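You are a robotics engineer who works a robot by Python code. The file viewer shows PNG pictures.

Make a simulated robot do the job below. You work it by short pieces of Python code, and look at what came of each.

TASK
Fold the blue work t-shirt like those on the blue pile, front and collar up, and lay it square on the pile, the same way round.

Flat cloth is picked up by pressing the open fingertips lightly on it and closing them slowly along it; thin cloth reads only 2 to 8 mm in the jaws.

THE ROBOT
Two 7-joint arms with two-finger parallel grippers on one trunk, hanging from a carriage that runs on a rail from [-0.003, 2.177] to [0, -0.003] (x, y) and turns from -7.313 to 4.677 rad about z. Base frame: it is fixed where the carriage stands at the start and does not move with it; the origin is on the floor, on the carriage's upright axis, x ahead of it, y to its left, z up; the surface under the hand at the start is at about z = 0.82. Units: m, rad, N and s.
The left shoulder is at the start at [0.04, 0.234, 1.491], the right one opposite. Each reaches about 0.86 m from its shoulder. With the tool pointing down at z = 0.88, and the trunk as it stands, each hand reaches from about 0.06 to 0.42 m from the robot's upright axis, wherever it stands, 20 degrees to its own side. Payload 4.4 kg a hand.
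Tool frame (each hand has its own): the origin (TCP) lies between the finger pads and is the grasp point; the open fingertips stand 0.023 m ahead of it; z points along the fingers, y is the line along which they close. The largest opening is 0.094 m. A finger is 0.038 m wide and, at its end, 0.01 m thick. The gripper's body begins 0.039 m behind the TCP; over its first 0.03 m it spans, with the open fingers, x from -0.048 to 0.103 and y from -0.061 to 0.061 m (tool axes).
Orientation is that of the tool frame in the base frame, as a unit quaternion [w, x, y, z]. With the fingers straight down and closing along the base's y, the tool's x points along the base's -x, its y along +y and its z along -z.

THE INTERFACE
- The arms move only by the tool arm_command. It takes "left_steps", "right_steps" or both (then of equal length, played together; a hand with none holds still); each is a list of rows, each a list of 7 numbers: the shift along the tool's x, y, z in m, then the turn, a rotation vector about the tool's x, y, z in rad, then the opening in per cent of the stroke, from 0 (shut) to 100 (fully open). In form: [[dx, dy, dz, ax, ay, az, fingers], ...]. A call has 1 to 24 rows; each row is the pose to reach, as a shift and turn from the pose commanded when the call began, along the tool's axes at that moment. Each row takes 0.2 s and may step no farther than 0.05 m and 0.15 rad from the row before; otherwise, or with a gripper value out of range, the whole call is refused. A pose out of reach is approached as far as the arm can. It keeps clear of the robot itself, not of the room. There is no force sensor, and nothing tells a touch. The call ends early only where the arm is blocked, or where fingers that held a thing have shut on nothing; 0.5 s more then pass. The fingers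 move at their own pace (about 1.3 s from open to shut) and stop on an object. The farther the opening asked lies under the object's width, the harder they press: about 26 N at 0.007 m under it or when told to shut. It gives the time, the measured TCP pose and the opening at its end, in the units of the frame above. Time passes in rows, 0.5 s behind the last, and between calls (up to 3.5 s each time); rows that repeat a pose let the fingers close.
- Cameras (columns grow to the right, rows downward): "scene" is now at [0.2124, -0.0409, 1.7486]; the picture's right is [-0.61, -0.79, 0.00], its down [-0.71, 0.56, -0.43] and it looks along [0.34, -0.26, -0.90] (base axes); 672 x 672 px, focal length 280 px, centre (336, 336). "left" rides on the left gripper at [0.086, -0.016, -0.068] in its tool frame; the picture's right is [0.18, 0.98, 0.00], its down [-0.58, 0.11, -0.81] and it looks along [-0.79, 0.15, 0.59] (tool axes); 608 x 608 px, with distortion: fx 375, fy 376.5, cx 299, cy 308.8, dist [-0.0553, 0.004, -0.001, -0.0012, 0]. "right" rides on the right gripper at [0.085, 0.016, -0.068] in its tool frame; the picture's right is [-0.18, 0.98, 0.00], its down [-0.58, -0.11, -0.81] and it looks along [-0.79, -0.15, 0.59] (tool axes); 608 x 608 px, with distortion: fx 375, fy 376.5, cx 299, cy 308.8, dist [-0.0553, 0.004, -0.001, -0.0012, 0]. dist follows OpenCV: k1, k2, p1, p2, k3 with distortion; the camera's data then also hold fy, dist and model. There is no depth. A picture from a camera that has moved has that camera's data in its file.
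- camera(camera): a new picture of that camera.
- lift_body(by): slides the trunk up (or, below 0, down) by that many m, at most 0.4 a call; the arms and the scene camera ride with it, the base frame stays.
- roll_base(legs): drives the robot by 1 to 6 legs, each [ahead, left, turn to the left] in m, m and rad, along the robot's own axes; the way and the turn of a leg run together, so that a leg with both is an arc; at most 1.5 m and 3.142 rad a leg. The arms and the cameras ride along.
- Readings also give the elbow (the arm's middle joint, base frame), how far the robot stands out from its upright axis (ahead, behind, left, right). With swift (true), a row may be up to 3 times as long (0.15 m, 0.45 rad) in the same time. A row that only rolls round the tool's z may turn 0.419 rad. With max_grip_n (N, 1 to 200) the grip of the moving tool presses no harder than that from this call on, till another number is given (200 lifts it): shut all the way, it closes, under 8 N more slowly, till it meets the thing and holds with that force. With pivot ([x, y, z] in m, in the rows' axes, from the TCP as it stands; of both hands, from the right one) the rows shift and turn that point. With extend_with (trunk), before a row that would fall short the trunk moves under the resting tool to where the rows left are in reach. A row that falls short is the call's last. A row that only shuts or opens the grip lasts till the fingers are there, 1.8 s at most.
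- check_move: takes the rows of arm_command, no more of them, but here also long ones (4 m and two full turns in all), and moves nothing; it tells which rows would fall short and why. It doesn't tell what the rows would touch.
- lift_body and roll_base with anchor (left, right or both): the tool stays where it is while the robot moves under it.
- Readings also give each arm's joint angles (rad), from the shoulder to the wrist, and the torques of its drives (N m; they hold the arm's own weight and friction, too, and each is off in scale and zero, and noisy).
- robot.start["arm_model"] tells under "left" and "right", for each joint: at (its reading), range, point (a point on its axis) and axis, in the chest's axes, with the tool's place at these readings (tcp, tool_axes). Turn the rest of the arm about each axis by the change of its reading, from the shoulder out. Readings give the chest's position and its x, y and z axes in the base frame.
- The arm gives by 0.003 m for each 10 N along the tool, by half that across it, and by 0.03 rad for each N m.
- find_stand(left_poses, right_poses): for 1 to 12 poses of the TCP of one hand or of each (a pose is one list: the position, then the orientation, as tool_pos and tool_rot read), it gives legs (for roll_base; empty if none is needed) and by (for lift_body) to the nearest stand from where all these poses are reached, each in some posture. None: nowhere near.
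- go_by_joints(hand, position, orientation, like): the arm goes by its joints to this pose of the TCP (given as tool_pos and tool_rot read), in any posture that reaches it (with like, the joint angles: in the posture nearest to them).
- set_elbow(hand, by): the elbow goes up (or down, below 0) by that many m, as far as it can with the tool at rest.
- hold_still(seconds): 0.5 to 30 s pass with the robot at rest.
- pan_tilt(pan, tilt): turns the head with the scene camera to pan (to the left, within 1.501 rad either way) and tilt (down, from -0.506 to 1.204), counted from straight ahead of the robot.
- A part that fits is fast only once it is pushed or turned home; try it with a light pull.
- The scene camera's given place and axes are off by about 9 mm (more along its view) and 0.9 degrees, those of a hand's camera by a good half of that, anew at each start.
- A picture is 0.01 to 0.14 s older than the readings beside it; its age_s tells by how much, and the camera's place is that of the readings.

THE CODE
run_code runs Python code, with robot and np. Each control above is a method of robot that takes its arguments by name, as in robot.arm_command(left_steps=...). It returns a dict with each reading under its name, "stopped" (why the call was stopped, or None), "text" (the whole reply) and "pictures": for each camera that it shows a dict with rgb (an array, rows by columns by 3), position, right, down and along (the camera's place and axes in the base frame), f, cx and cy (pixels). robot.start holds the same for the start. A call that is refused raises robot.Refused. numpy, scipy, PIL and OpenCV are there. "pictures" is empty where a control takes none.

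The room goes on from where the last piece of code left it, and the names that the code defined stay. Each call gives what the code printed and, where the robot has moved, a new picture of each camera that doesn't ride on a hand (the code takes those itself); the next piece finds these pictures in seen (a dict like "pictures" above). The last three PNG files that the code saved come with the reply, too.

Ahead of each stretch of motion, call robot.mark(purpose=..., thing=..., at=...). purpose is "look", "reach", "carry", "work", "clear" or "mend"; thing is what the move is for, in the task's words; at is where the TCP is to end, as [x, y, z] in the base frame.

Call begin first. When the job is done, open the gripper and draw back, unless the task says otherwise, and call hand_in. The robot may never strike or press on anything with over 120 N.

Request:
begin()

```text
The code runs in /workdir/runs/start0.
time_s: 0.0
left_tool_pos: [0.4415, -0.0782, 1.0895]
left_tool_rot: [0.0, 0.0, 1.0, 0.0]
left_grip_width: 0.0941
left_joint angles: [0.799, 0.049, -1.257, 1.47, 0.771, -1.688, 1.243]
left_joint torques: [18.1, -5.58, 5.66, 2.81, 0.25, -0.28, 0.24]
left_elbow: [0.316, 0.223, 1.236]
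right_tool_pos: [0.4046, -0.4364, 1.1443]
right_tool_rot: [0.0, -0.001, 1.0, 0.0]
right_grip_width: 0.0941
right_joint angles: [0.424, 1.241, -0.744, 1.915, 1.183, -1.405, 0.56]
right_joint torques: [13.98, 11.14, 7.72, 4.41, -0.13, 0.03, -0.06]
right_elbow: [0.119, -0.582, 1.372]
trunk travel left (down, up): [-0.628, 0.142]
robot x, y, heading: [0.0045, -0.0022, 0.003]
stands out: [0.49, 0.09, 0.3, 0.66]
chest position: [-0.0, 0.0, 1.4908]
chest axes: [[1.0, 0.0, 0.0], [0.0, 1.0, 0.0], [0.0, 0.0, 1.0]]
head pan, tilt: [-0.661, 1.129]
at 0 s; pictures: scene
```

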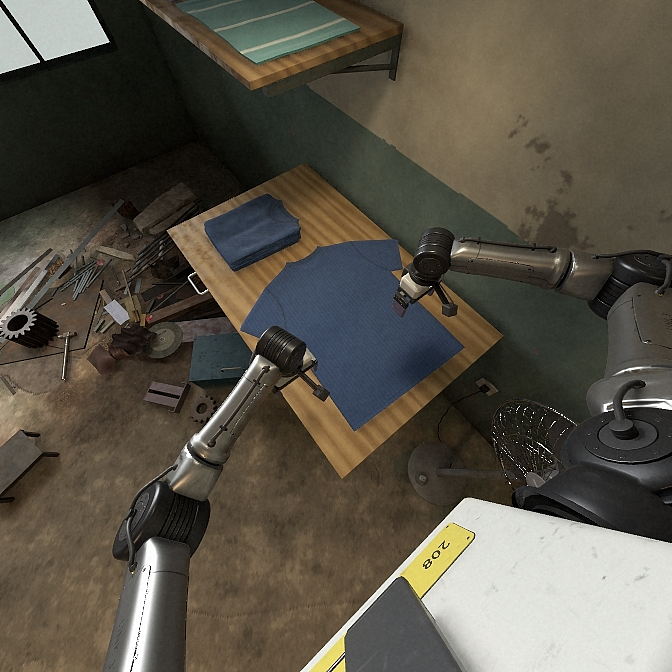

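```python
import numpy as np, cv2, json
from PIL import Image
print({k:(v if k not in('pictures','text') else None) for k,v in robot.start.items()})
pics={}
for c in ['scene','left','right']:
    r=robot.camera(camera=c)
    p=r['pictures'][c]; pics[c]=p
    print(c,{k:v for k,v in p.items() if k!='rgb'})
im=Image.fromarray(pics['scene']['rgb']).crop((140,140,520,500)).resize((1330,1260),Image.LANCZOS); im.save('s.png')
Image.fromarray(pics['left']['rgb']).save('l.png')
Image.fromarray(pics['right']['rgb']).save('r.png')
```

```text
{'stopped': None, 'text': None, 'time_s': 0.0, 'left_tool_pos': [0.4415, -0.0782, 1.0895], 'left_tool_rot': [0.0, 0.0, 1.0, 0.0], 'left_grip_width': 0.0941, 'left_joint angles': [0.799, 0.049, -1.257, 1.47, 0.771, -1.688, 1.243], 'left_joint torques': [18.1, -5.58, 5.66, 2.81, 0.25, -0.28, 0.24], 'left_elbow': [0.316, 0.223, 1.236], 'right_tool_pos': [0.4046, -0.4364, 1.1443], 'right_tool_rot': [0.0, -0.001, 1.0, 0.0], 'right_grip_width': 0.0941, 'right_joint angles': [0.424, 1.241, -0.744, 1.915, 1.183, -1.405, 0.56], 'right_joint torques': [13.98, 11.14, 7.72, 4.41, -0.13, 0.03, -0.06], 'right_elbow': [0.119, -0.582, 1.372], 'trunk travel left (down, up)': [-0.628, 0.142], 'robot x, y, heading': [0.0045, -0.0022, 0.003], 'stands out': [0.49, 0.09, 0.3, 0.66], 'chest position': [-0.0, 0.0, 1.4908], 'chest axes': [[1.0, 0.0, 0.0], [0.0, 1.0, 0.0], [0.0, 0.0, 1.0]], 'head pan, tilt': [-0.661, 1.129], 'pictures': None, 'arm_model': {'left': {'at': [0.79901, 0.04957, -1.25716, 1.46922, 0.77178, -1.68826, 1.24233], 'range': [[-1.15192, 2.96706], [-0.40143, 2.56563], [-2.56563, 2.56563], [0.03491, 2.51327], [-2.86234, 2.86234], [-2.00713, 2.00713], [-3.00197, 3.00197]], 'point': [[0.04, 0.1614, 0.0], [0.04, 0.2343, 0.0], [0.1204, 0.2399, -0.0782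], [0.3158, 0.2232, -0.255], [0.3707, 0.1298, -0.2651], [0.4416, -0.0783, -0.2393], [0.4415, -0.0783, -0.2943]], 'axis': [[0.0, -1.0, 0.0], [0.6974, 0.0, 0.7167], [-0.7158, -0.0495, 0.6965], [-0.6524, -0.3081, -0.6924], [-0.3202, 0.9401, -0.1166], [-0.9466, -0.3224, 0.0004], [0.0006, -0.0003, 1.0]], 'slides': [False, False, False, False, False, False, False], 'tcp': [0.4415, -0.0782, -0.4013], 'tool_axes': [[-1.0, 0.0003, 0.0006], [0.0003, 1.0, 0.0003], [-0.0006, 0.0003, -1.0]]}, 'right': {'at': [0.42429, 1.24163, -0.74368, 1.91515, 1.18333, -1.40482, 0.56077], 'range': [[-1.15192, 2.96706], [-0.40143, 2.56563], [-2.56563, 2.56563], [0.03491, 2.51327], [-2.86234, 2.86234], [-2.00713, 2.00713], [-3.00197, 3.00197]], 'point': [[0.04, -0.1614, 0.0], [0.04, -0.2344, 0.0], [0.0549, -0.3407, -0.0331], [0.119, -0.5819, -0.1191], [0.2198, -0.5527, -0.1479], [0.4045, -0.4364, -0.1844], [0.4045, -0.4364, -0.2394]], 'axis': [[0.0, -1.0, 0.0], [-0.9114, 0.0, -0.4116], [0.1331, -0.9463, -0.2946], [0.3304, -0.2379, 0.9134], [0.8346, 0.5255, -0.165], [0.5329, -0.8462, 0.0005], [0.0004, -0.0003, -1.0]], 'slides': [False, False, False, False, False, False, False], 'tcp': [0.4046, -0.4364, -0.3464], 'tool_axes': [[-1.0, -0.0012, -0.0004], [-0.0012, 1.0, -0.0003], [0.0004, -0.0003, -1.0]]}}}
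scene {'position': array([ 0.2124, -0.0409,  1.7486]), 'right': array([-0.6145, -0.7889,  0.    ]), 'down': array([-0.7132,  0.5556, -0.4274]), 'along': array([ 0.3371, -0.2626, -0.9041]), 'f': 280.1, 'cx': 336.0, 'cy': 336.0, 'age_s': 0.042}
left {'position': array([ 0.3556, -0.0938,  1.1576]), 'right': array([-1.848e-01,  9.828e-01,  1.000e-04]), 'down': array([0.5815, 0.1093, 0.8062]), 'along': array([ 0.7923,  0.1491, -0.5917]), 'f': 375.0, 'cx': 299.0, 'cy': 308.8, 'fy': 376.5, 'dist': array([-0.0553,  0.004 , -0.001 , -0.0012,  0.    ]), 'model': 'radial', 'age_s': 0.037}
right {'position': array([ 0.3196, -0.4203,  1.2125]), 'right': array([ 1.819e-01,  9.833e-01, -5.000e-04]), 'down': array([ 0.5812, -0.107 ,  0.8067]), 'along': array([ 0.7932, -0.1471, -0.5909]), 'f': 375.0, 'cx': 299.0, 'cy': 308.8, 'fy': 376.5, 'dist': array([-0.0553,  0.004 , -0.001 , -0.0012,  0.    ]), 'model': 'radial', 'age_s': 0.041}
at 0 s; pictures: s.png, l.png, r.png
```

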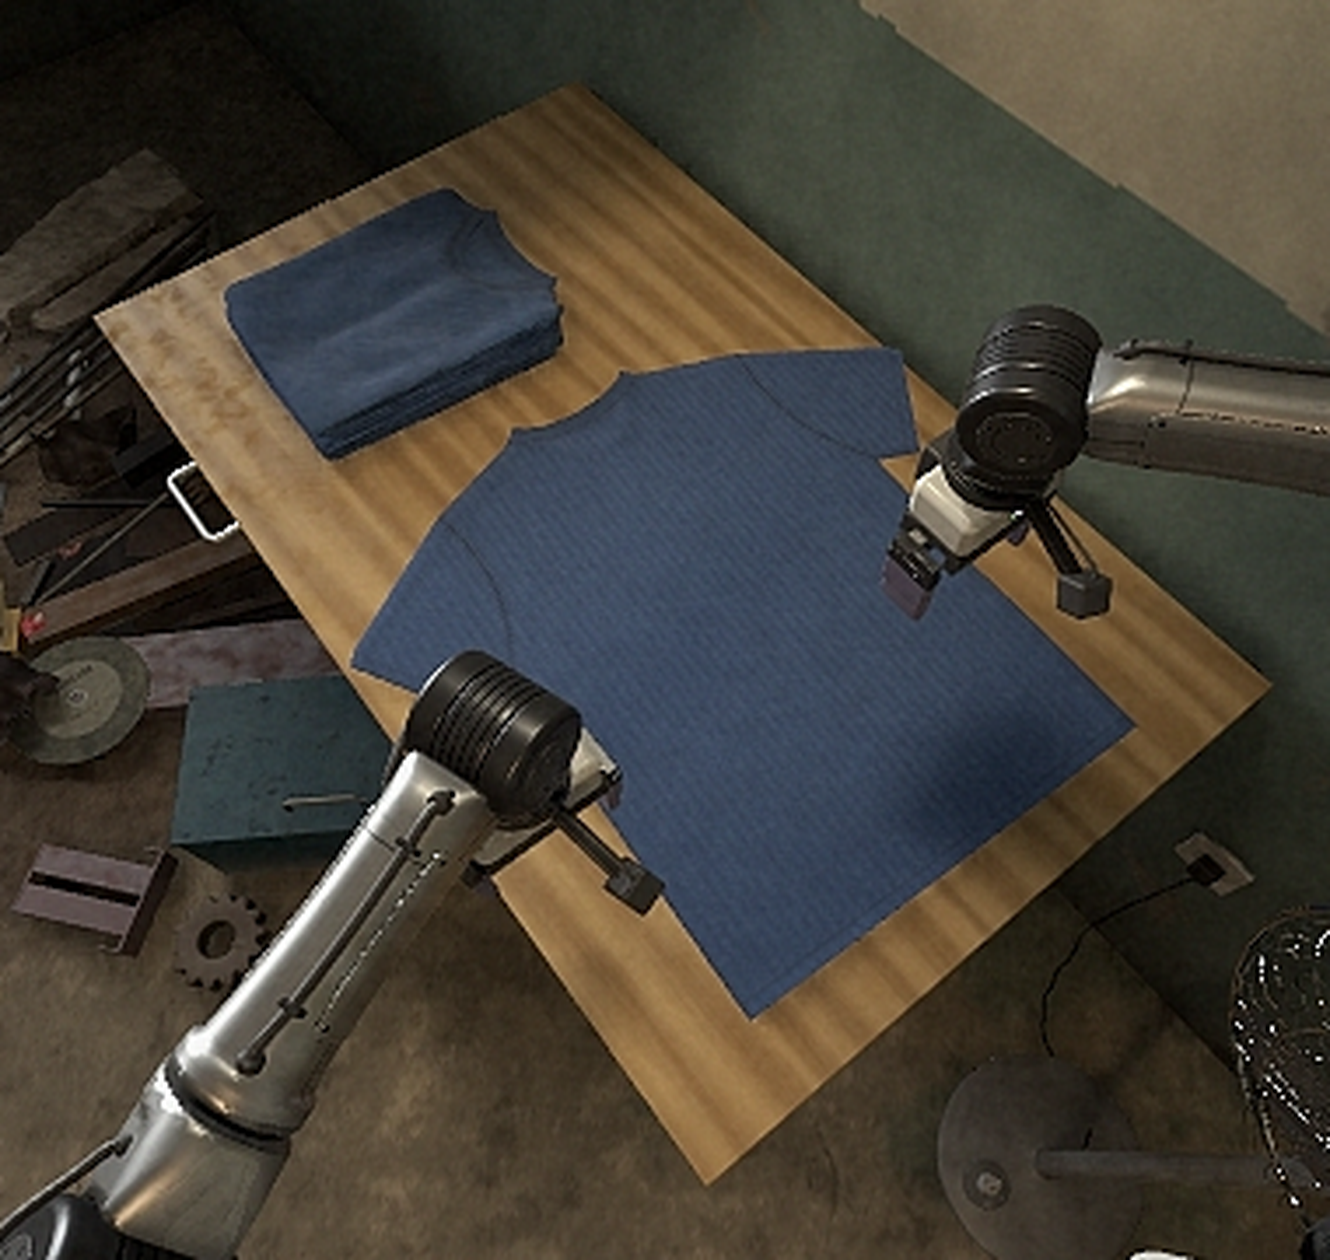

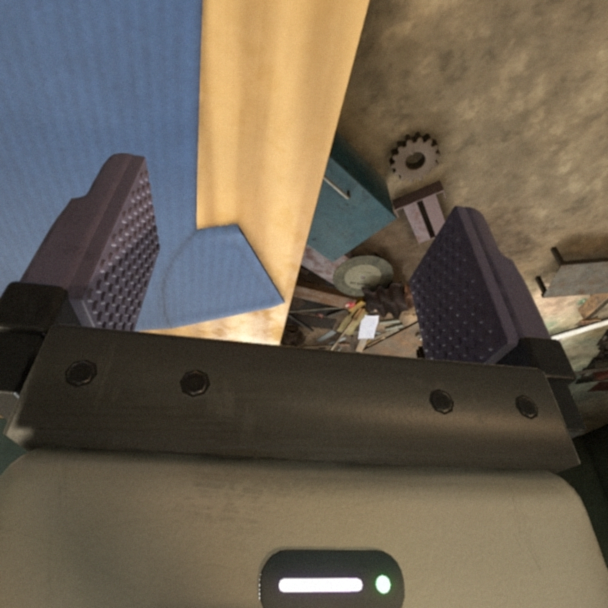

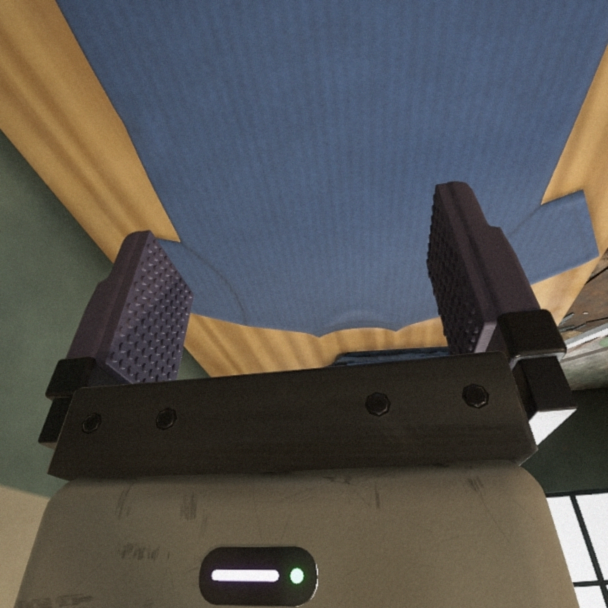

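```python
from PIL import ImageDraw
def proj(p,P):
    P=np.asarray(P,float); d=P-p['position']
    x=d@p['right'];y=d@p['down'];z=d@p['along']
    z=np.where(z>1e-3,z,1e-3)
    x=x/z;y=y/z
    if 'dist' in p:
        k1,k2,p1,p2,k3=p['dist']; r2=np.minimum(x*x+y*y,5)
        f=1+k1*r2+k2*r2*r2
        x,y=x*f+2*p1*x*y+p2*(r2+2*x*x), y*f+p1*(r2+2*y*y)+2*p2*x*y
    return np.stack([p['f']*x+p['cx'],p.get('fy',p['f'])*y+p['cy']],-1)
def ray(p,uv):
    K=np.array([[p['f'],0,p['cx']],[0,p.get('fy',p['f']),p['cy']],[0,0,1]])
    x,y=cv2.undistortPoints(np.array([[uv]],float),K,np.array(p.get('dist',np.zeros(5)),float))[0,0]
    d=x*p['right']+y*p['down']+p['along']; return d/np.linalg.norm(d)
def hit(p,uv,z=0.82):
    d=ray(p,uv); return p['position']+d*(z-p['position'][2])/d[2]
def tri(obs):
    A=np.zeros((3,3));b=np.zeros(3)
    for p,uv in obs:
        d=ray(p,uv);M=np.eye(3)-np.outer(d,d);A+=M;b+=M@p['position']
    X=np.linalg.solve(A,b)
    return X,[np.round(proj(p,X)-uv,1) for p,uv in obs]
def ortho(p,z=0.82,xr=(0.1,1.4),yr=(-0.95,0.1),s=1000,name=None,grid=0.1,gain=1.0):
    xs=np.arange(xr[1],xr[0],-1/s); ys=np.arange(yr[1],yr[0],-1/s)
    X,Y=np.meshgrid(xs,ys,indexing='ij')
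    uv=proj(p,np.stack([X,Y,np.full_like(X,z)],-1)).astype(np.float32)
    im=cv2.remap(p['rgb'],uv[...,0],uv[...,1],cv2.INTER_CUBIC)
    im=np.clip(im*gain,0,255).astype(np.uint8)
    I=Image.fromarray(im); D=ImageDraw.Draw(I,'RGBA')
    if grid:
        for x in np.arange(np.ceil(xr[0]/grid)*grid,xr[1],grid):
            v=(xr[1]-x)*s; D.line([(0,v),(I.width,v)],fill=(255,255,255,60)); D.text((2,v),'%.2f'%x,fill=(255,255,0,255))
        for y in np.arange(np.ceil(yr[0]/grid)*grid,yr[1],grid):
            u=(yr[1]-y)*s; D.line([(u,0),(u,I.height)],fill=(255,255,255,60)); D.text((u+2,2),'%.2f'%y,fill=(255,255,0,255))
    if name: I.save(name)
    return I
ortho(pics['scene'],name='s.png',gain=1.4);ortho(pics['left'],name='l.png');ortho(pics['right'],name='r.png')
```

```text
at 0 s; pictures: s.png, l.png, r.png
```

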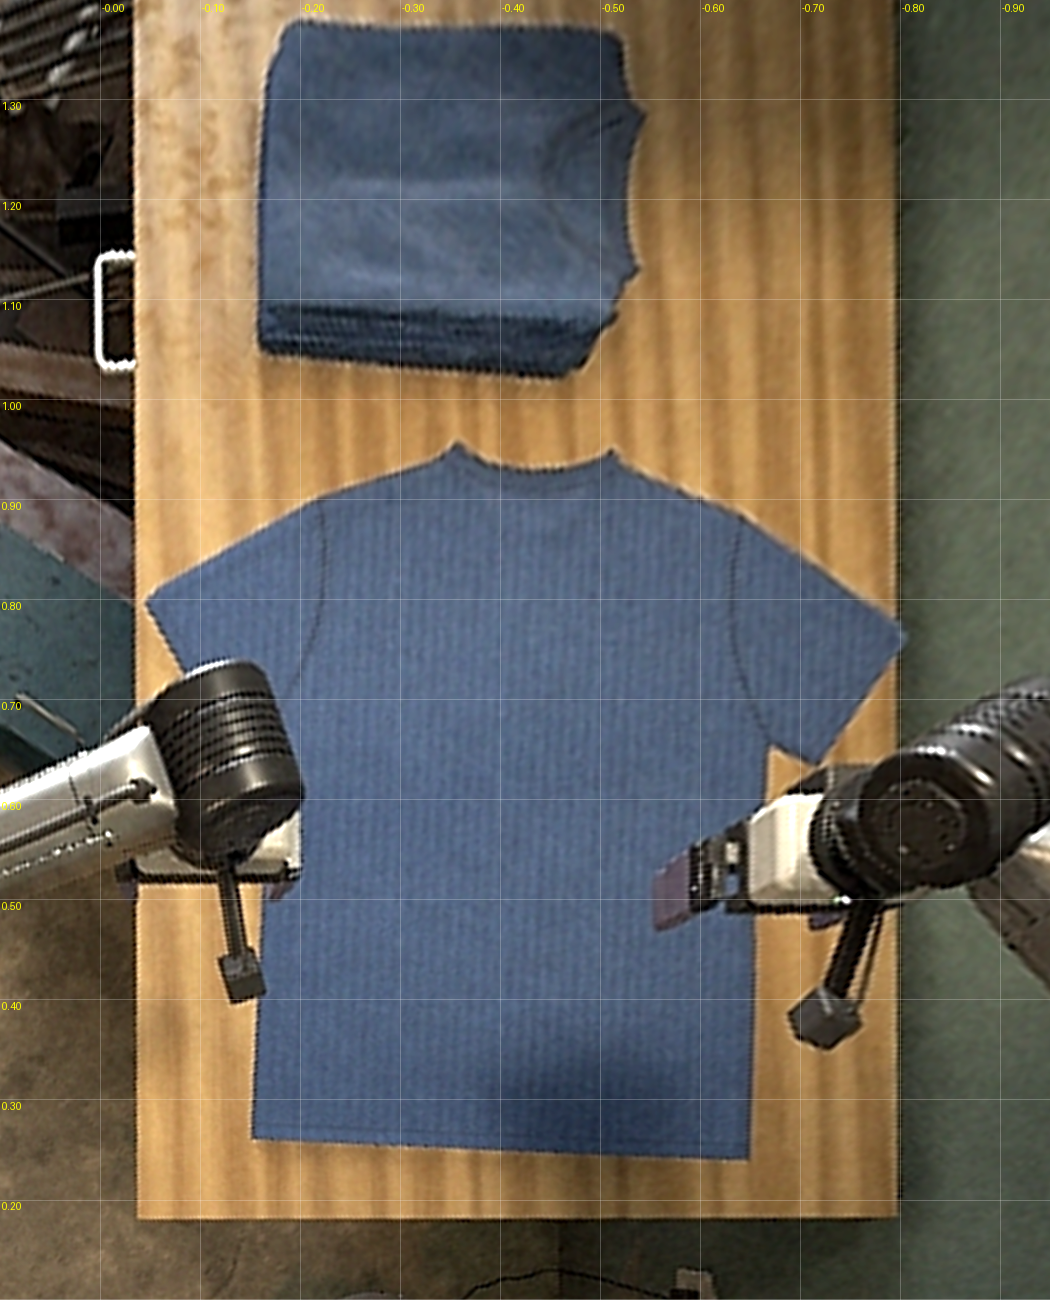

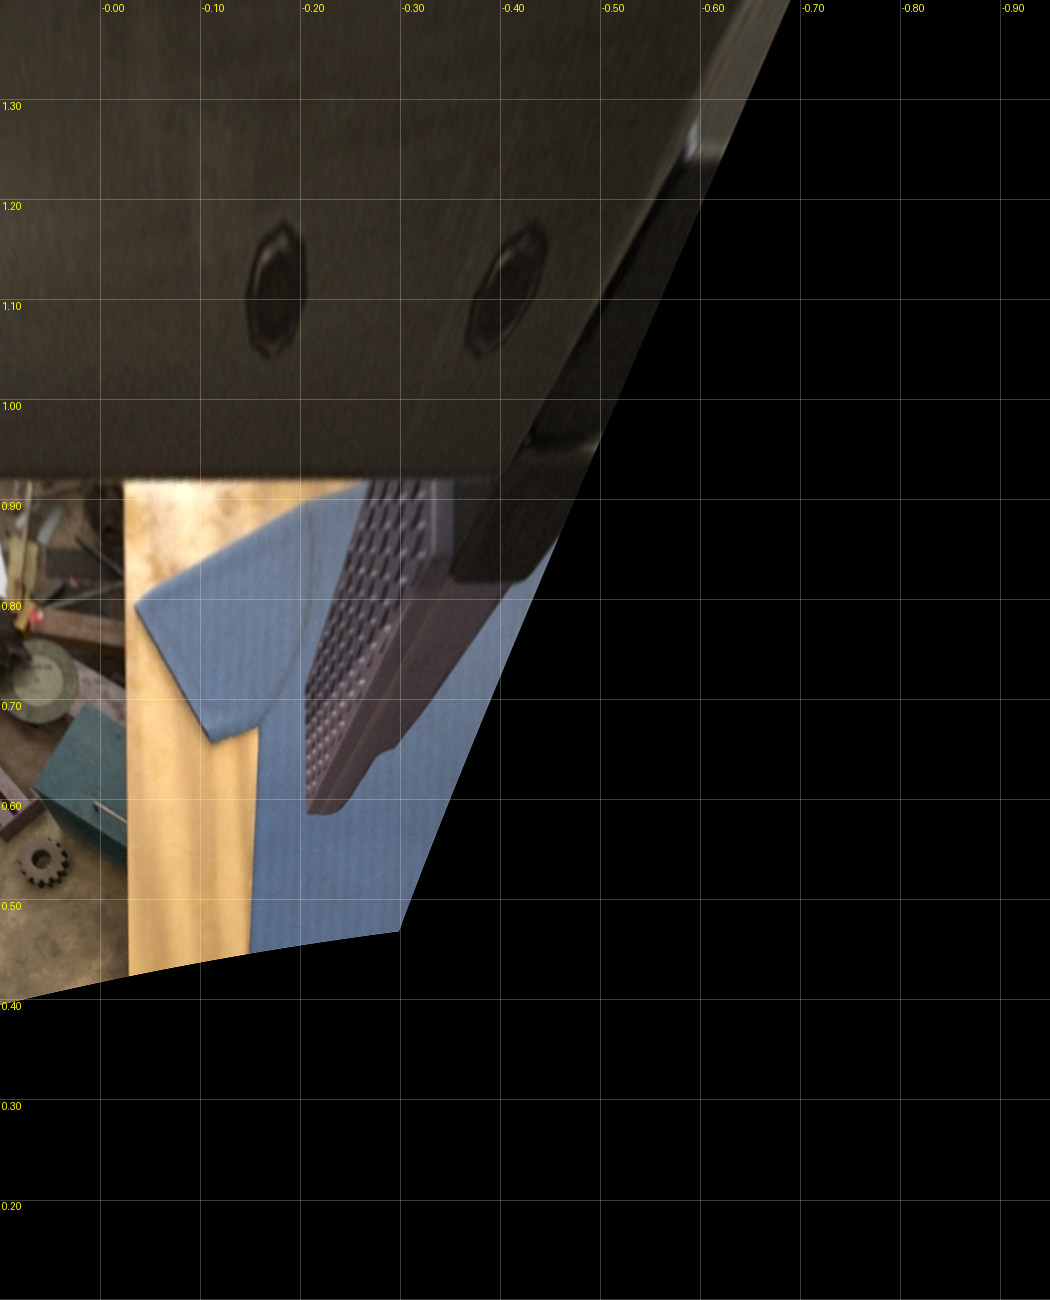

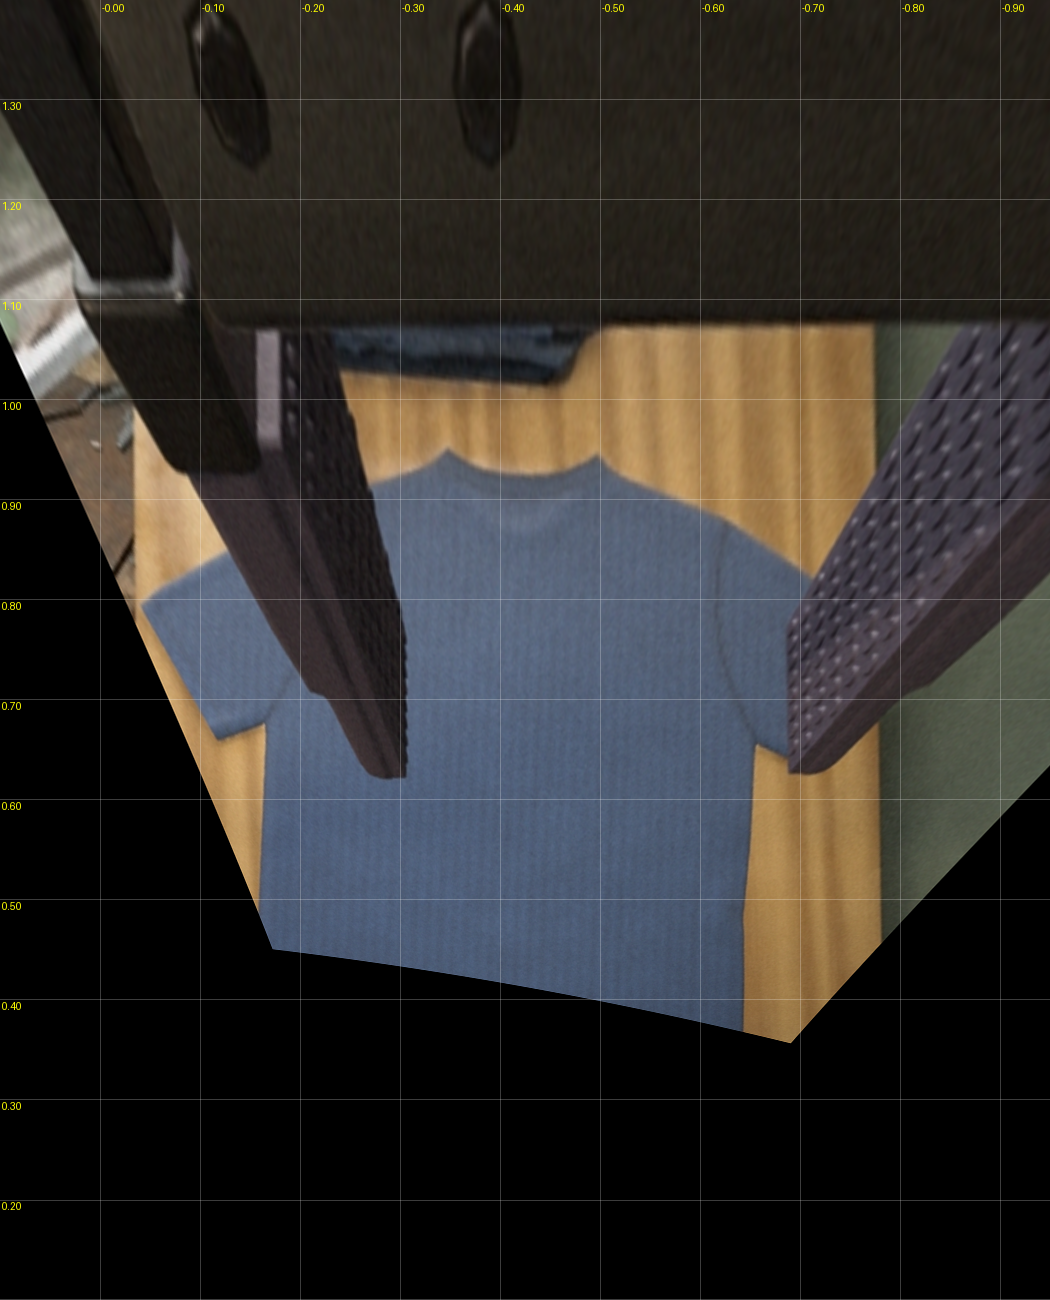

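```python
def fs(l=None,r=None):
    kw={}
    if l is not None: kw['left_poses']=l
    if r is not None: kw['right_poses']=r
    try:
        o=robot.find_stand(**kw); return o['text']
    except Exception as e: return 'ERR '+str(e)
D=[0,0,1,0]
for P in [(1.17,-0.33,0.9),(1.3,-0.5,0.9),(1.05,-0.2,0.9),(0.9,-0.6,0.85),(0.77,-0.78,0.85),(0.26,-0.63,0.85),(0.8,-0.05,0.85),(0.3,2.0,0.9)]:
    print(P,'L',fs(l=[list(P)+D]));print(P,'R',fs(r=[list(P)+D]))
print(robot.start['text'])
```

```text
(1.17, -0.33, 0.9) L legs: None
by: None
(1.17, -0.33, 0.9) R legs: None
by: None
(1.3, -0.5, 0.9) L legs: None
by: None
(1.3, -0.5, 0.9) R legs: None
by: None
(1.05, -0.2, 0.9) L legs: None
by: None
(1.05, -0.2, 0.9) R legs: None
by: None
(0.9, -0.6, 0.85) L legs: None
by: None
(0.9, -0.6, 0.85) R legs: None
by: None
(0.77, -0.78, 0.85) L legs: None
by: None
(0.77, -0.78, 0.85) R legs: None
by: None
(0.26, -0.63, 0.85) L legs: [[0.0, 0.0, -1.571]]
by: -0.4
(0.26, -0.63, 0.85) R legs: []
by: -0.2
(0.8, -0.05, 0.85) L legs: [[0.0, 0.0, -1.571]]
by: -0.4
(0.8, -0.05, 0.85) R legs: [[0.0, 0.0, 1.047]]
by: -0.4
(0.3, 2.0, 0.9) L legs: [[-0.0014, 1.2012, 0.0]]
by: -0.4
(0.3, 2.0, 0.9) R legs: None
by: None
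time_s: 0.0
left_tool_pos: [0.4415, -0.0782, 1.0895]
left_tool_rot: [0.0, 0.0, 1.0, 0.0]
left_grip_width: 0.0941
left_joint angles: [0.799, 0.049, -1.257, 1.47, 0.771, -1.688, 1.243]
left_joint torques: [18.1, -5.58, 5.66, 2.81, 0.25, -0.28, 0.24]
left_elbow: [0.316, 0.223, 1.236]
right_tool_pos: [0.4046, -0.4364, 1.1443]
right_tool_rot: [0.0, -0.001, 1.0, 0.0]
right_grip_width: 0.0941
right_joint angles: [0.424, 1.241, -0.744, 1.915, 1.183, -1.405, 0.56]
right_joint torques: [13.98, 11.14, 7.72, 4.41, -0.13, 0.03, -0.06]
right_elbow: [0.119, -0.582, 1.372]
trunk travel left (down, up): [-0.628, 0.142]
robot x, y, heading: [0.0045, -0.0022, 0.003]
stands out: [0.49, 0.09, 0.3, 0.66]
chest position: [-0.0, 0.0, 1.4908]
chest axes: [[1.0, 0.0, 0.0], [0.0, 1.0, 0.0], [0.0, 0.0, 1.0]]
head pan, tilt: [-0.661, 1.129]
at 0 s; pictures: scene
```

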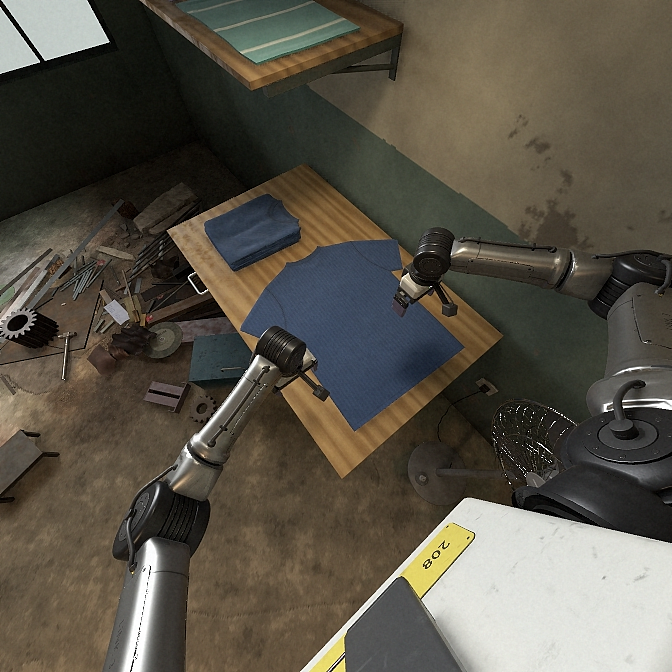

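```python
from scipy.spatial.transform import Rotation as Rot
def q_of(R):
    x,y,z,w=Rot.from_matrix(R).as_quat(); return [w,x,y,z]
def R_of(q):
    return Rot.from_quat([q[1],q[2],q[3],q[0]]).as_matrix()
def Rzy(z,y):
    z=np.array(z,float);z/=np.linalg.norm(z);y=np.array(y,float);y-=z*(y@z);y/=np.linalg.norm(y)
    return np.stack([np.cross(y,z),y,z],1)
def Rtilt(az,tilt,roll=0):
    # fingers lean by tilt from straight down toward azimuth az
    R=Rot.from_euler('z',az).as_matrix()@Rot.from_euler('y',-tilt).as_matrix()@np.diag([-1.,1,-1])
    return R@Rot.from_euler('z',roll).as_matrix()
for P in [(1.17,-0.33,0.9),(1.06,-0.18,0.89),(1.04,-0.33,0.89),(1.0,-0.3,0.89),(0.95,-0.3,0.89)]:
    az=np.arctan2(P[1],P[0])
    for t in (45,70,88):
        q=q_of(Rtilt(az,np.radians(t)))
        print(P,t,'L',fs(l=[list(P)+q]).replace('\n',' '),'| R',fs(r=[list(P)+q]).replace('\n',' '))
for P in [(0.5,0.9,0.9),(0.5,1.4,0.9),(1.0,1.0,0.9),(-0.8,0.6,0.9),(0,-1.0,0.9)]:
    print(P,fs(l=[list(P)+D]).replace('\n',' '))
ortho(pics['scene'],xr=(-0.4,1.7),yr=(-1.0,0.8),s=550,name='s.png',gain=1.5)
p=pics['scene']
Image.fromarray(np.clip(p['rgb']*1.6,0,255).astype(np.uint8)).crop((190,175,320,285)).resize((1300,1100),Image.BICUBIC).save('l.png')
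for uv in [(402,25),(392,80)]:
    d=ray(p,uv);print(p['position']+d*(-0.8-p['position'][1])/d[1])
```

```text
(1.17, -0.33, 0.9) 45 L legs: None by: None | R legs: None by: None
(1.17, -0.33, 0.9) 70 L legs: None by: None | R legs: None by: None
(1.17, -0.33, 0.9) 88 L legs: None by: None | R legs: None by: None
(1.06, -0.18, 0.89) 45 L legs: None by: None | R legs: None by: None
(1.06, -0.18, 0.89) 70 L legs: None by: None | R legs: None by: None
(1.06, -0.18, 0.89) 88 L legs: None by: None | R legs: None by: None
(1.04, -0.33, 0.89) 45 L legs: None by: None | R legs: None by: None
(1.04, -0.33, 0.89) 70 L legs: None by: None | R legs: None by: None
(1.04, -0.33, 0.89) 88 L legs: None by: None | R legs: None by: None
(1.0, -0.3, 0.89) 45 L legs: None by: None | R legs: None by: None
(1.0, -0.3, 0.89) 70 L legs: [[0.0, 0.0, -1.571]] by: -0.5 | R legs: [[0.0, 0.0, 1.047]] by: -0.5
(1.0, -0.3, 0.89) 88 L legs: [[0.0, 0.0, -1.571]] by: -0.6 | R legs: [[0.0, 0.0, 1.047]] by: -0.6
(0.95, -0.3, 0.89) 45 L legs: [[0.0, 0.0, -1.571]] by: -0.4 | R legs: [[0.0, 0.0, 1.047]] by: -0.4
(0.95, -0.3, 0.89) 70 L legs: [[0.0, 0.0, -1.571]] by: -0.5 | R legs: [[0.0, 0.0, 1.047]] by: -0.5
(0.95, -0.3, 0.89) 88 L legs: [[0.0, 0.0, -1.571]] by: -0.6 | R legs: [[0.0, 0.0, 1.047]] by: -0.6
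(0.5, 0.9, 0.9) legs: [[-0.0004, 0.3762, 0.0]] by: -0.3
(0.5, 1.4, 0.9) legs: [[-0.0011, 0.9012, 0.0]] by: -0.3
(1.0, 1.0, 0.9) legs: None by: None
(-0.8, 0.6, 0.9) legs: [[-0.0006, 0.5262, 0.0], [0.0, 0.0, 1.571]] by: -0.4
(0, -1.0, 0.9) legs: None by: None
[ 0.91364574 -0.8         1.44253906]
[ 0.92075824 -0.8         1.32863471]
at 0 s; pictures: scene, s.png, l.png
```

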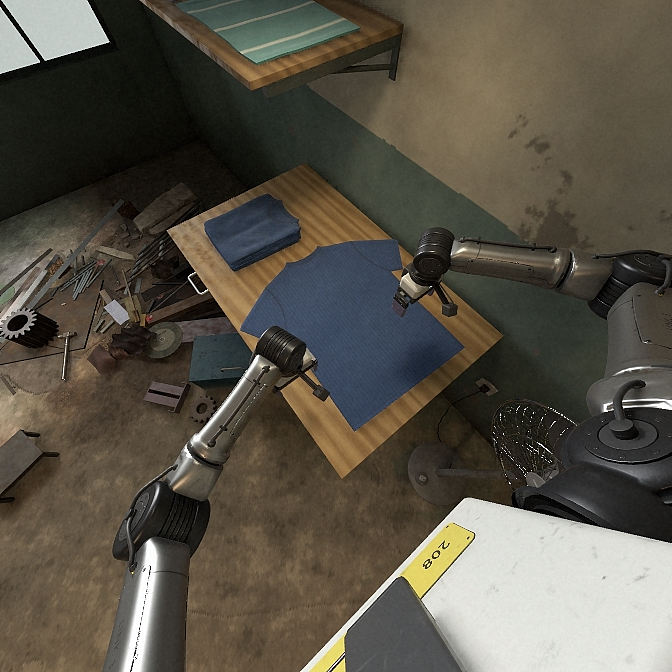

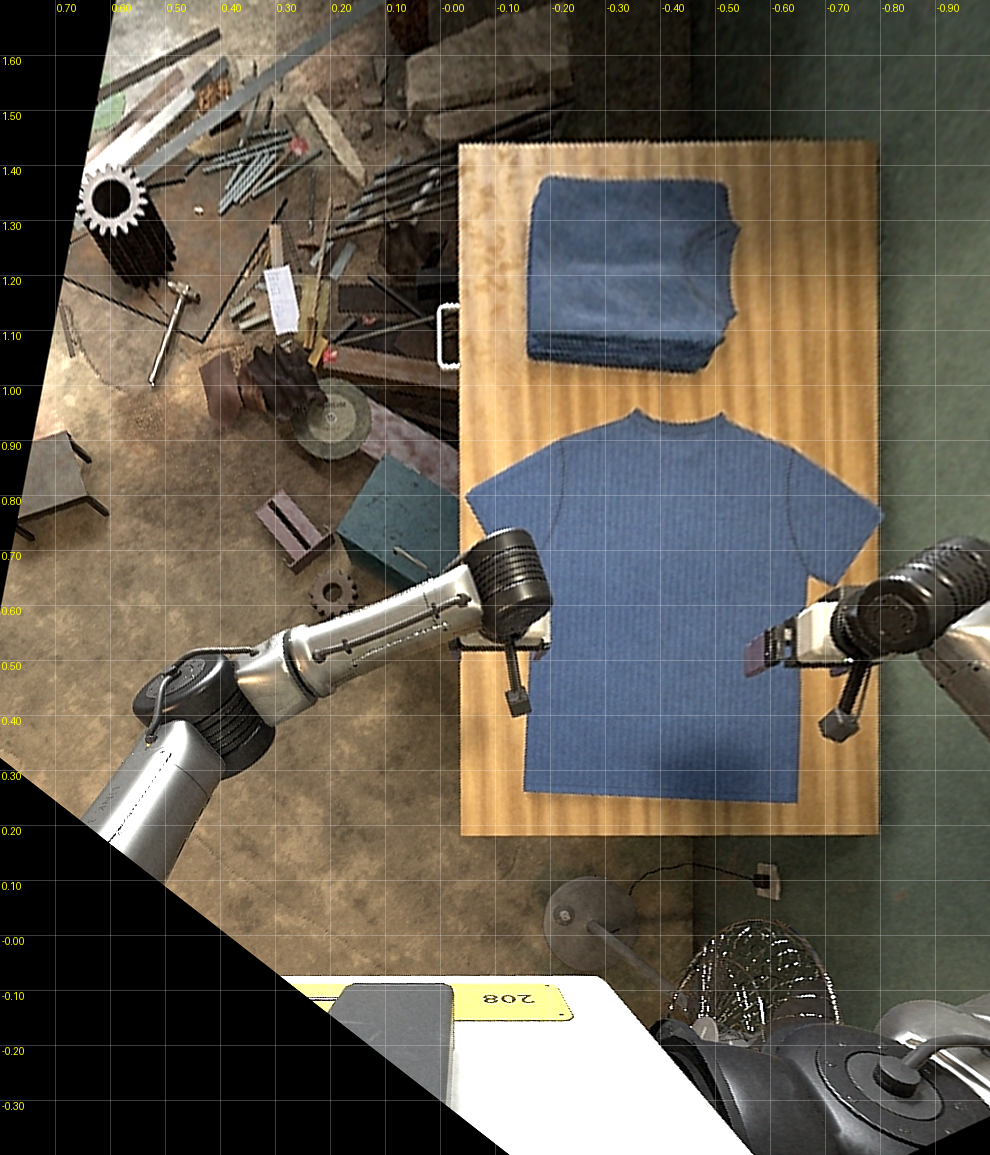

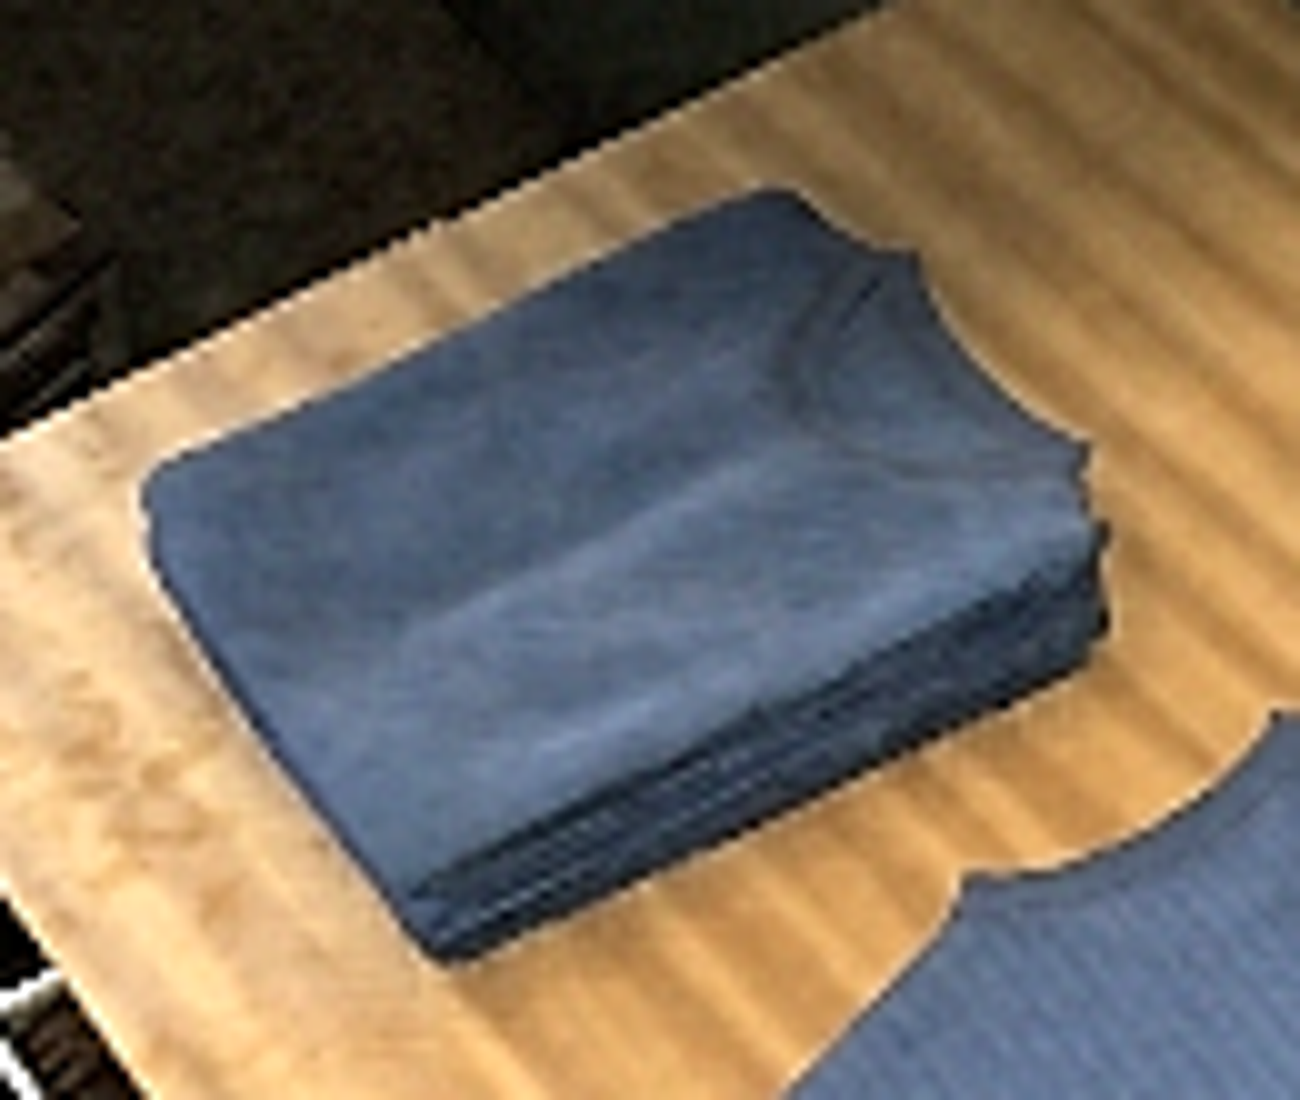

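```python
robot.mark(purpose="reach",thing="blue work t-shirt",at=[0.70,-0.44,1.14])
try:
    o=robot.roll_base(legs=[[0.3,0,0]]); print(o['text'])
except Exception as e: print('refused',e)
```

```text
time_s: 1.8
left_tool_pos: [0.4415, -0.0782, 1.0895]
left_tool_rot: [0.0, 0.0, 1.0, 0.0]
left_grip_width: 0.0941
left_joint angles: [0.799, 0.049, -1.257, 1.47, 0.771, -1.688, 1.243]
left_joint torques: [18.08, -5.61, 5.57, 3.2, 0.16, -0.22, 0.25]
left_elbow: [0.316, 0.223, 1.236]
right_tool_pos: [0.4046, -0.4364, 1.1443]
right_tool_rot: [0.0, -0.001, 1.0, 0.0]
right_grip_width: 0.0941
right_joint angles: [0.424, 1.241, -0.744, 1.915, 1.183, -1.405, 0.56]
right_joint torques: [13.64, 11.02, 7.93, 3.96, -0.11, 0.03, -0.02]
right_elbow: [0.119, -0.582, 1.372]
trunk travel left (down, up): [-0.628, 0.142]
robot x, y, heading: [0.0045, -0.0022, 0.003]
stands out: [0.49, 0.09, 0.3, 0.66]
chest position: [-0.0, 0.0, 1.4908]
chest axes: [[1.0, 0.0, 0.0], [0.0, 1.0, 0.0], [0.0, 0.0, 1.0]]
head pan, tilt: [-0.661, 1.129]
cut short: leg 1
at 2 s; pictures: scene
```

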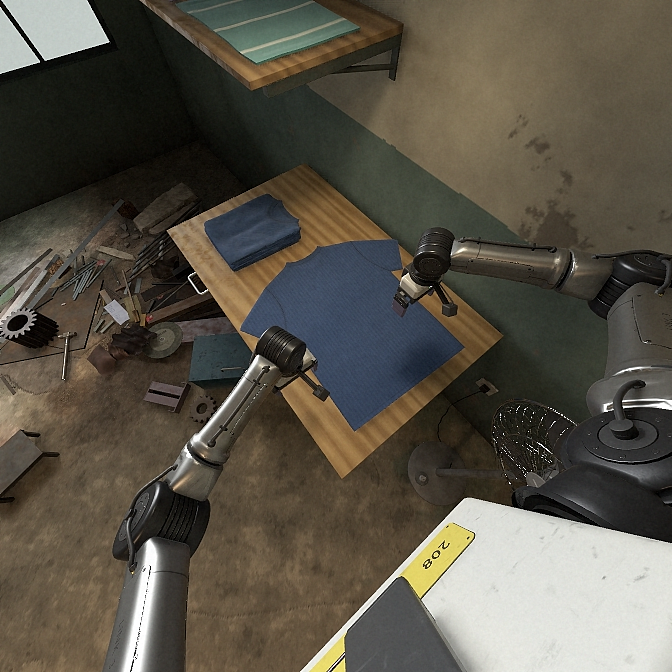

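```python
AM=robot.start['arm_model']
def fk(h,q,pts=False):
    m=AM[h];R=np.eye(3);t=np.zeros(3);P=[];A=[]
    for i in range(7):
        a=np.array(m['axis'][i]);a=a/np.linalg.norm(a);p=np.array(m['point'][i])
        P.append(R@p+t);A.append(R@a)
        Ri=Rot.from_rotvec(a*(q[i]-m['at'][i])).as_matrix()
        t=R@(p-Ri@p)+t;R=R@Ri
    T=R@np.array(m['tcp'])+t; Rt=R@np.array(m['tool_axes']).T
    return (T,Rt,np.array(P),np.array(A)) if pts else (T,Rt)
for h in('left','right'):
    T,R_,P,A=fk(h,np.zeros(7),True);print(h,np.round(T,3),'\n',np.round(R_,2),'\n',np.round(P,3),'\n',np.round(A,2))
p=pics['scene']
print('fan base',hit(p,(435,473),0.02), 'pole foot',hit(p,(437,473),0.04))
for uv in [(535,440),(495,420),(530,400),(575,425),(510,480)]:
    print(uv,[np.round(hit(p,uv,z),2) for z in (0.8,0.9,1.0,1.1,1.2)])
Image.fromarray(np.clip(p['rgb']*1.8,0,255).astype(np.uint8)).crop((392,300,672,580)).resize((1120,1120),Image.BICUBIC).save('l.png')
```

```text
left [ 0.04   0.234 -0.862] 
 [[-1.  0.  0.]
 [ 0.  1. -0.]
 [-0. -0. -1.]] 
 [[ 0.04   0.161  0.   ]
 [ 0.04   0.234  0.   ]
 [ 0.04   0.234 -0.112]
 [ 0.071  0.234 -0.374]
 [ 0.04   0.234 -0.479]
 [ 0.04   0.234 -0.7  ]
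 [ 0.04   0.234 -0.755]] 
 [[ 0. -1.  0.]
 [ 1.  0.  0.]
 [-0.  0.  1.]
 [-0. -1.  0.]
 [ 0.  0.  1.]
 [ 0. -1.  0.]
 [-0.  0.  1.]]
right [ 0.04  -0.234 -0.862] 
 [[-1.  0. -0.]
 [ 0.  1.  0.]
 [ 0.  0. -1.]] 
 [[ 0.04  -0.161  0.   ]
 [ 0.04  -0.234  0.   ]
 [ 0.04  -0.234 -0.112]
 [ 0.071 -0.234 -0.374]
 [ 0.04  -0.234 -0.479]
 [ 0.04  -0.234 -0.7  ]
 [ 0.04  -0.234 -0.755]] 
 [[ 0. -1.  0.]
 [-1.  0.  0.]
 [-0.  0. -1.]
 [ 0. -1. -0.]
 [-0.  0. -1.]
 [ 0. -1. -0.]
 [-0.  0. -1.]]
fan base [-0.14309835 -0.45968937  0.02      ] pole foot [-0.14572005 -0.46349019  0.04      ]
(535, 440) [array([-0.11, -0.59,  0.8 ]), array([-0.08, -0.53,  0.9 ]), array([-0.04, -0.48,  1.  ]), array([-0.01, -0.42,  1.1 ]), array([ 0.02, -0.36,  1.2 ])]
(495, 420) [array([ 0.01, -0.54,  0.8 ]), array([ 0.03, -0.49,  0.9 ]), array([ 0.05, -0.44,  1.  ]), array([ 0.07, -0.38,  1.1 ]), array([ 0.09, -0.33,  1.2 ])]
(530, 400) [array([-0.03, -0.69,  0.8 ]), array([-0.  , -0.62,  0.9 ]), array([ 0.02, -0.55,  1.  ]), array([ 0.05, -0.48,  1.1 ]), array([ 0.07, -0.41,  1.2 ])]
(575, 425) [array([-0.17, -0.73,  0.8 ]), array([-0.13, -0.66,  0.9 ]), array([-0.09, -0.59,  1.  ]), array([-0.05, -0.51,  1.1 ]), array([-0.01, -0.44,  1.2 ])]
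(510, 480) [array([-0.13, -0.44,  0.8 ]), array([-0.1 , -0.39,  0.9 ]), array([-0.06, -0.35,  1.  ]), array([-0.02, -0.31,  1.1 ]), array([ 0.01, -0.27,  1.2 ])]
at 2 s; pictures: l.png
```

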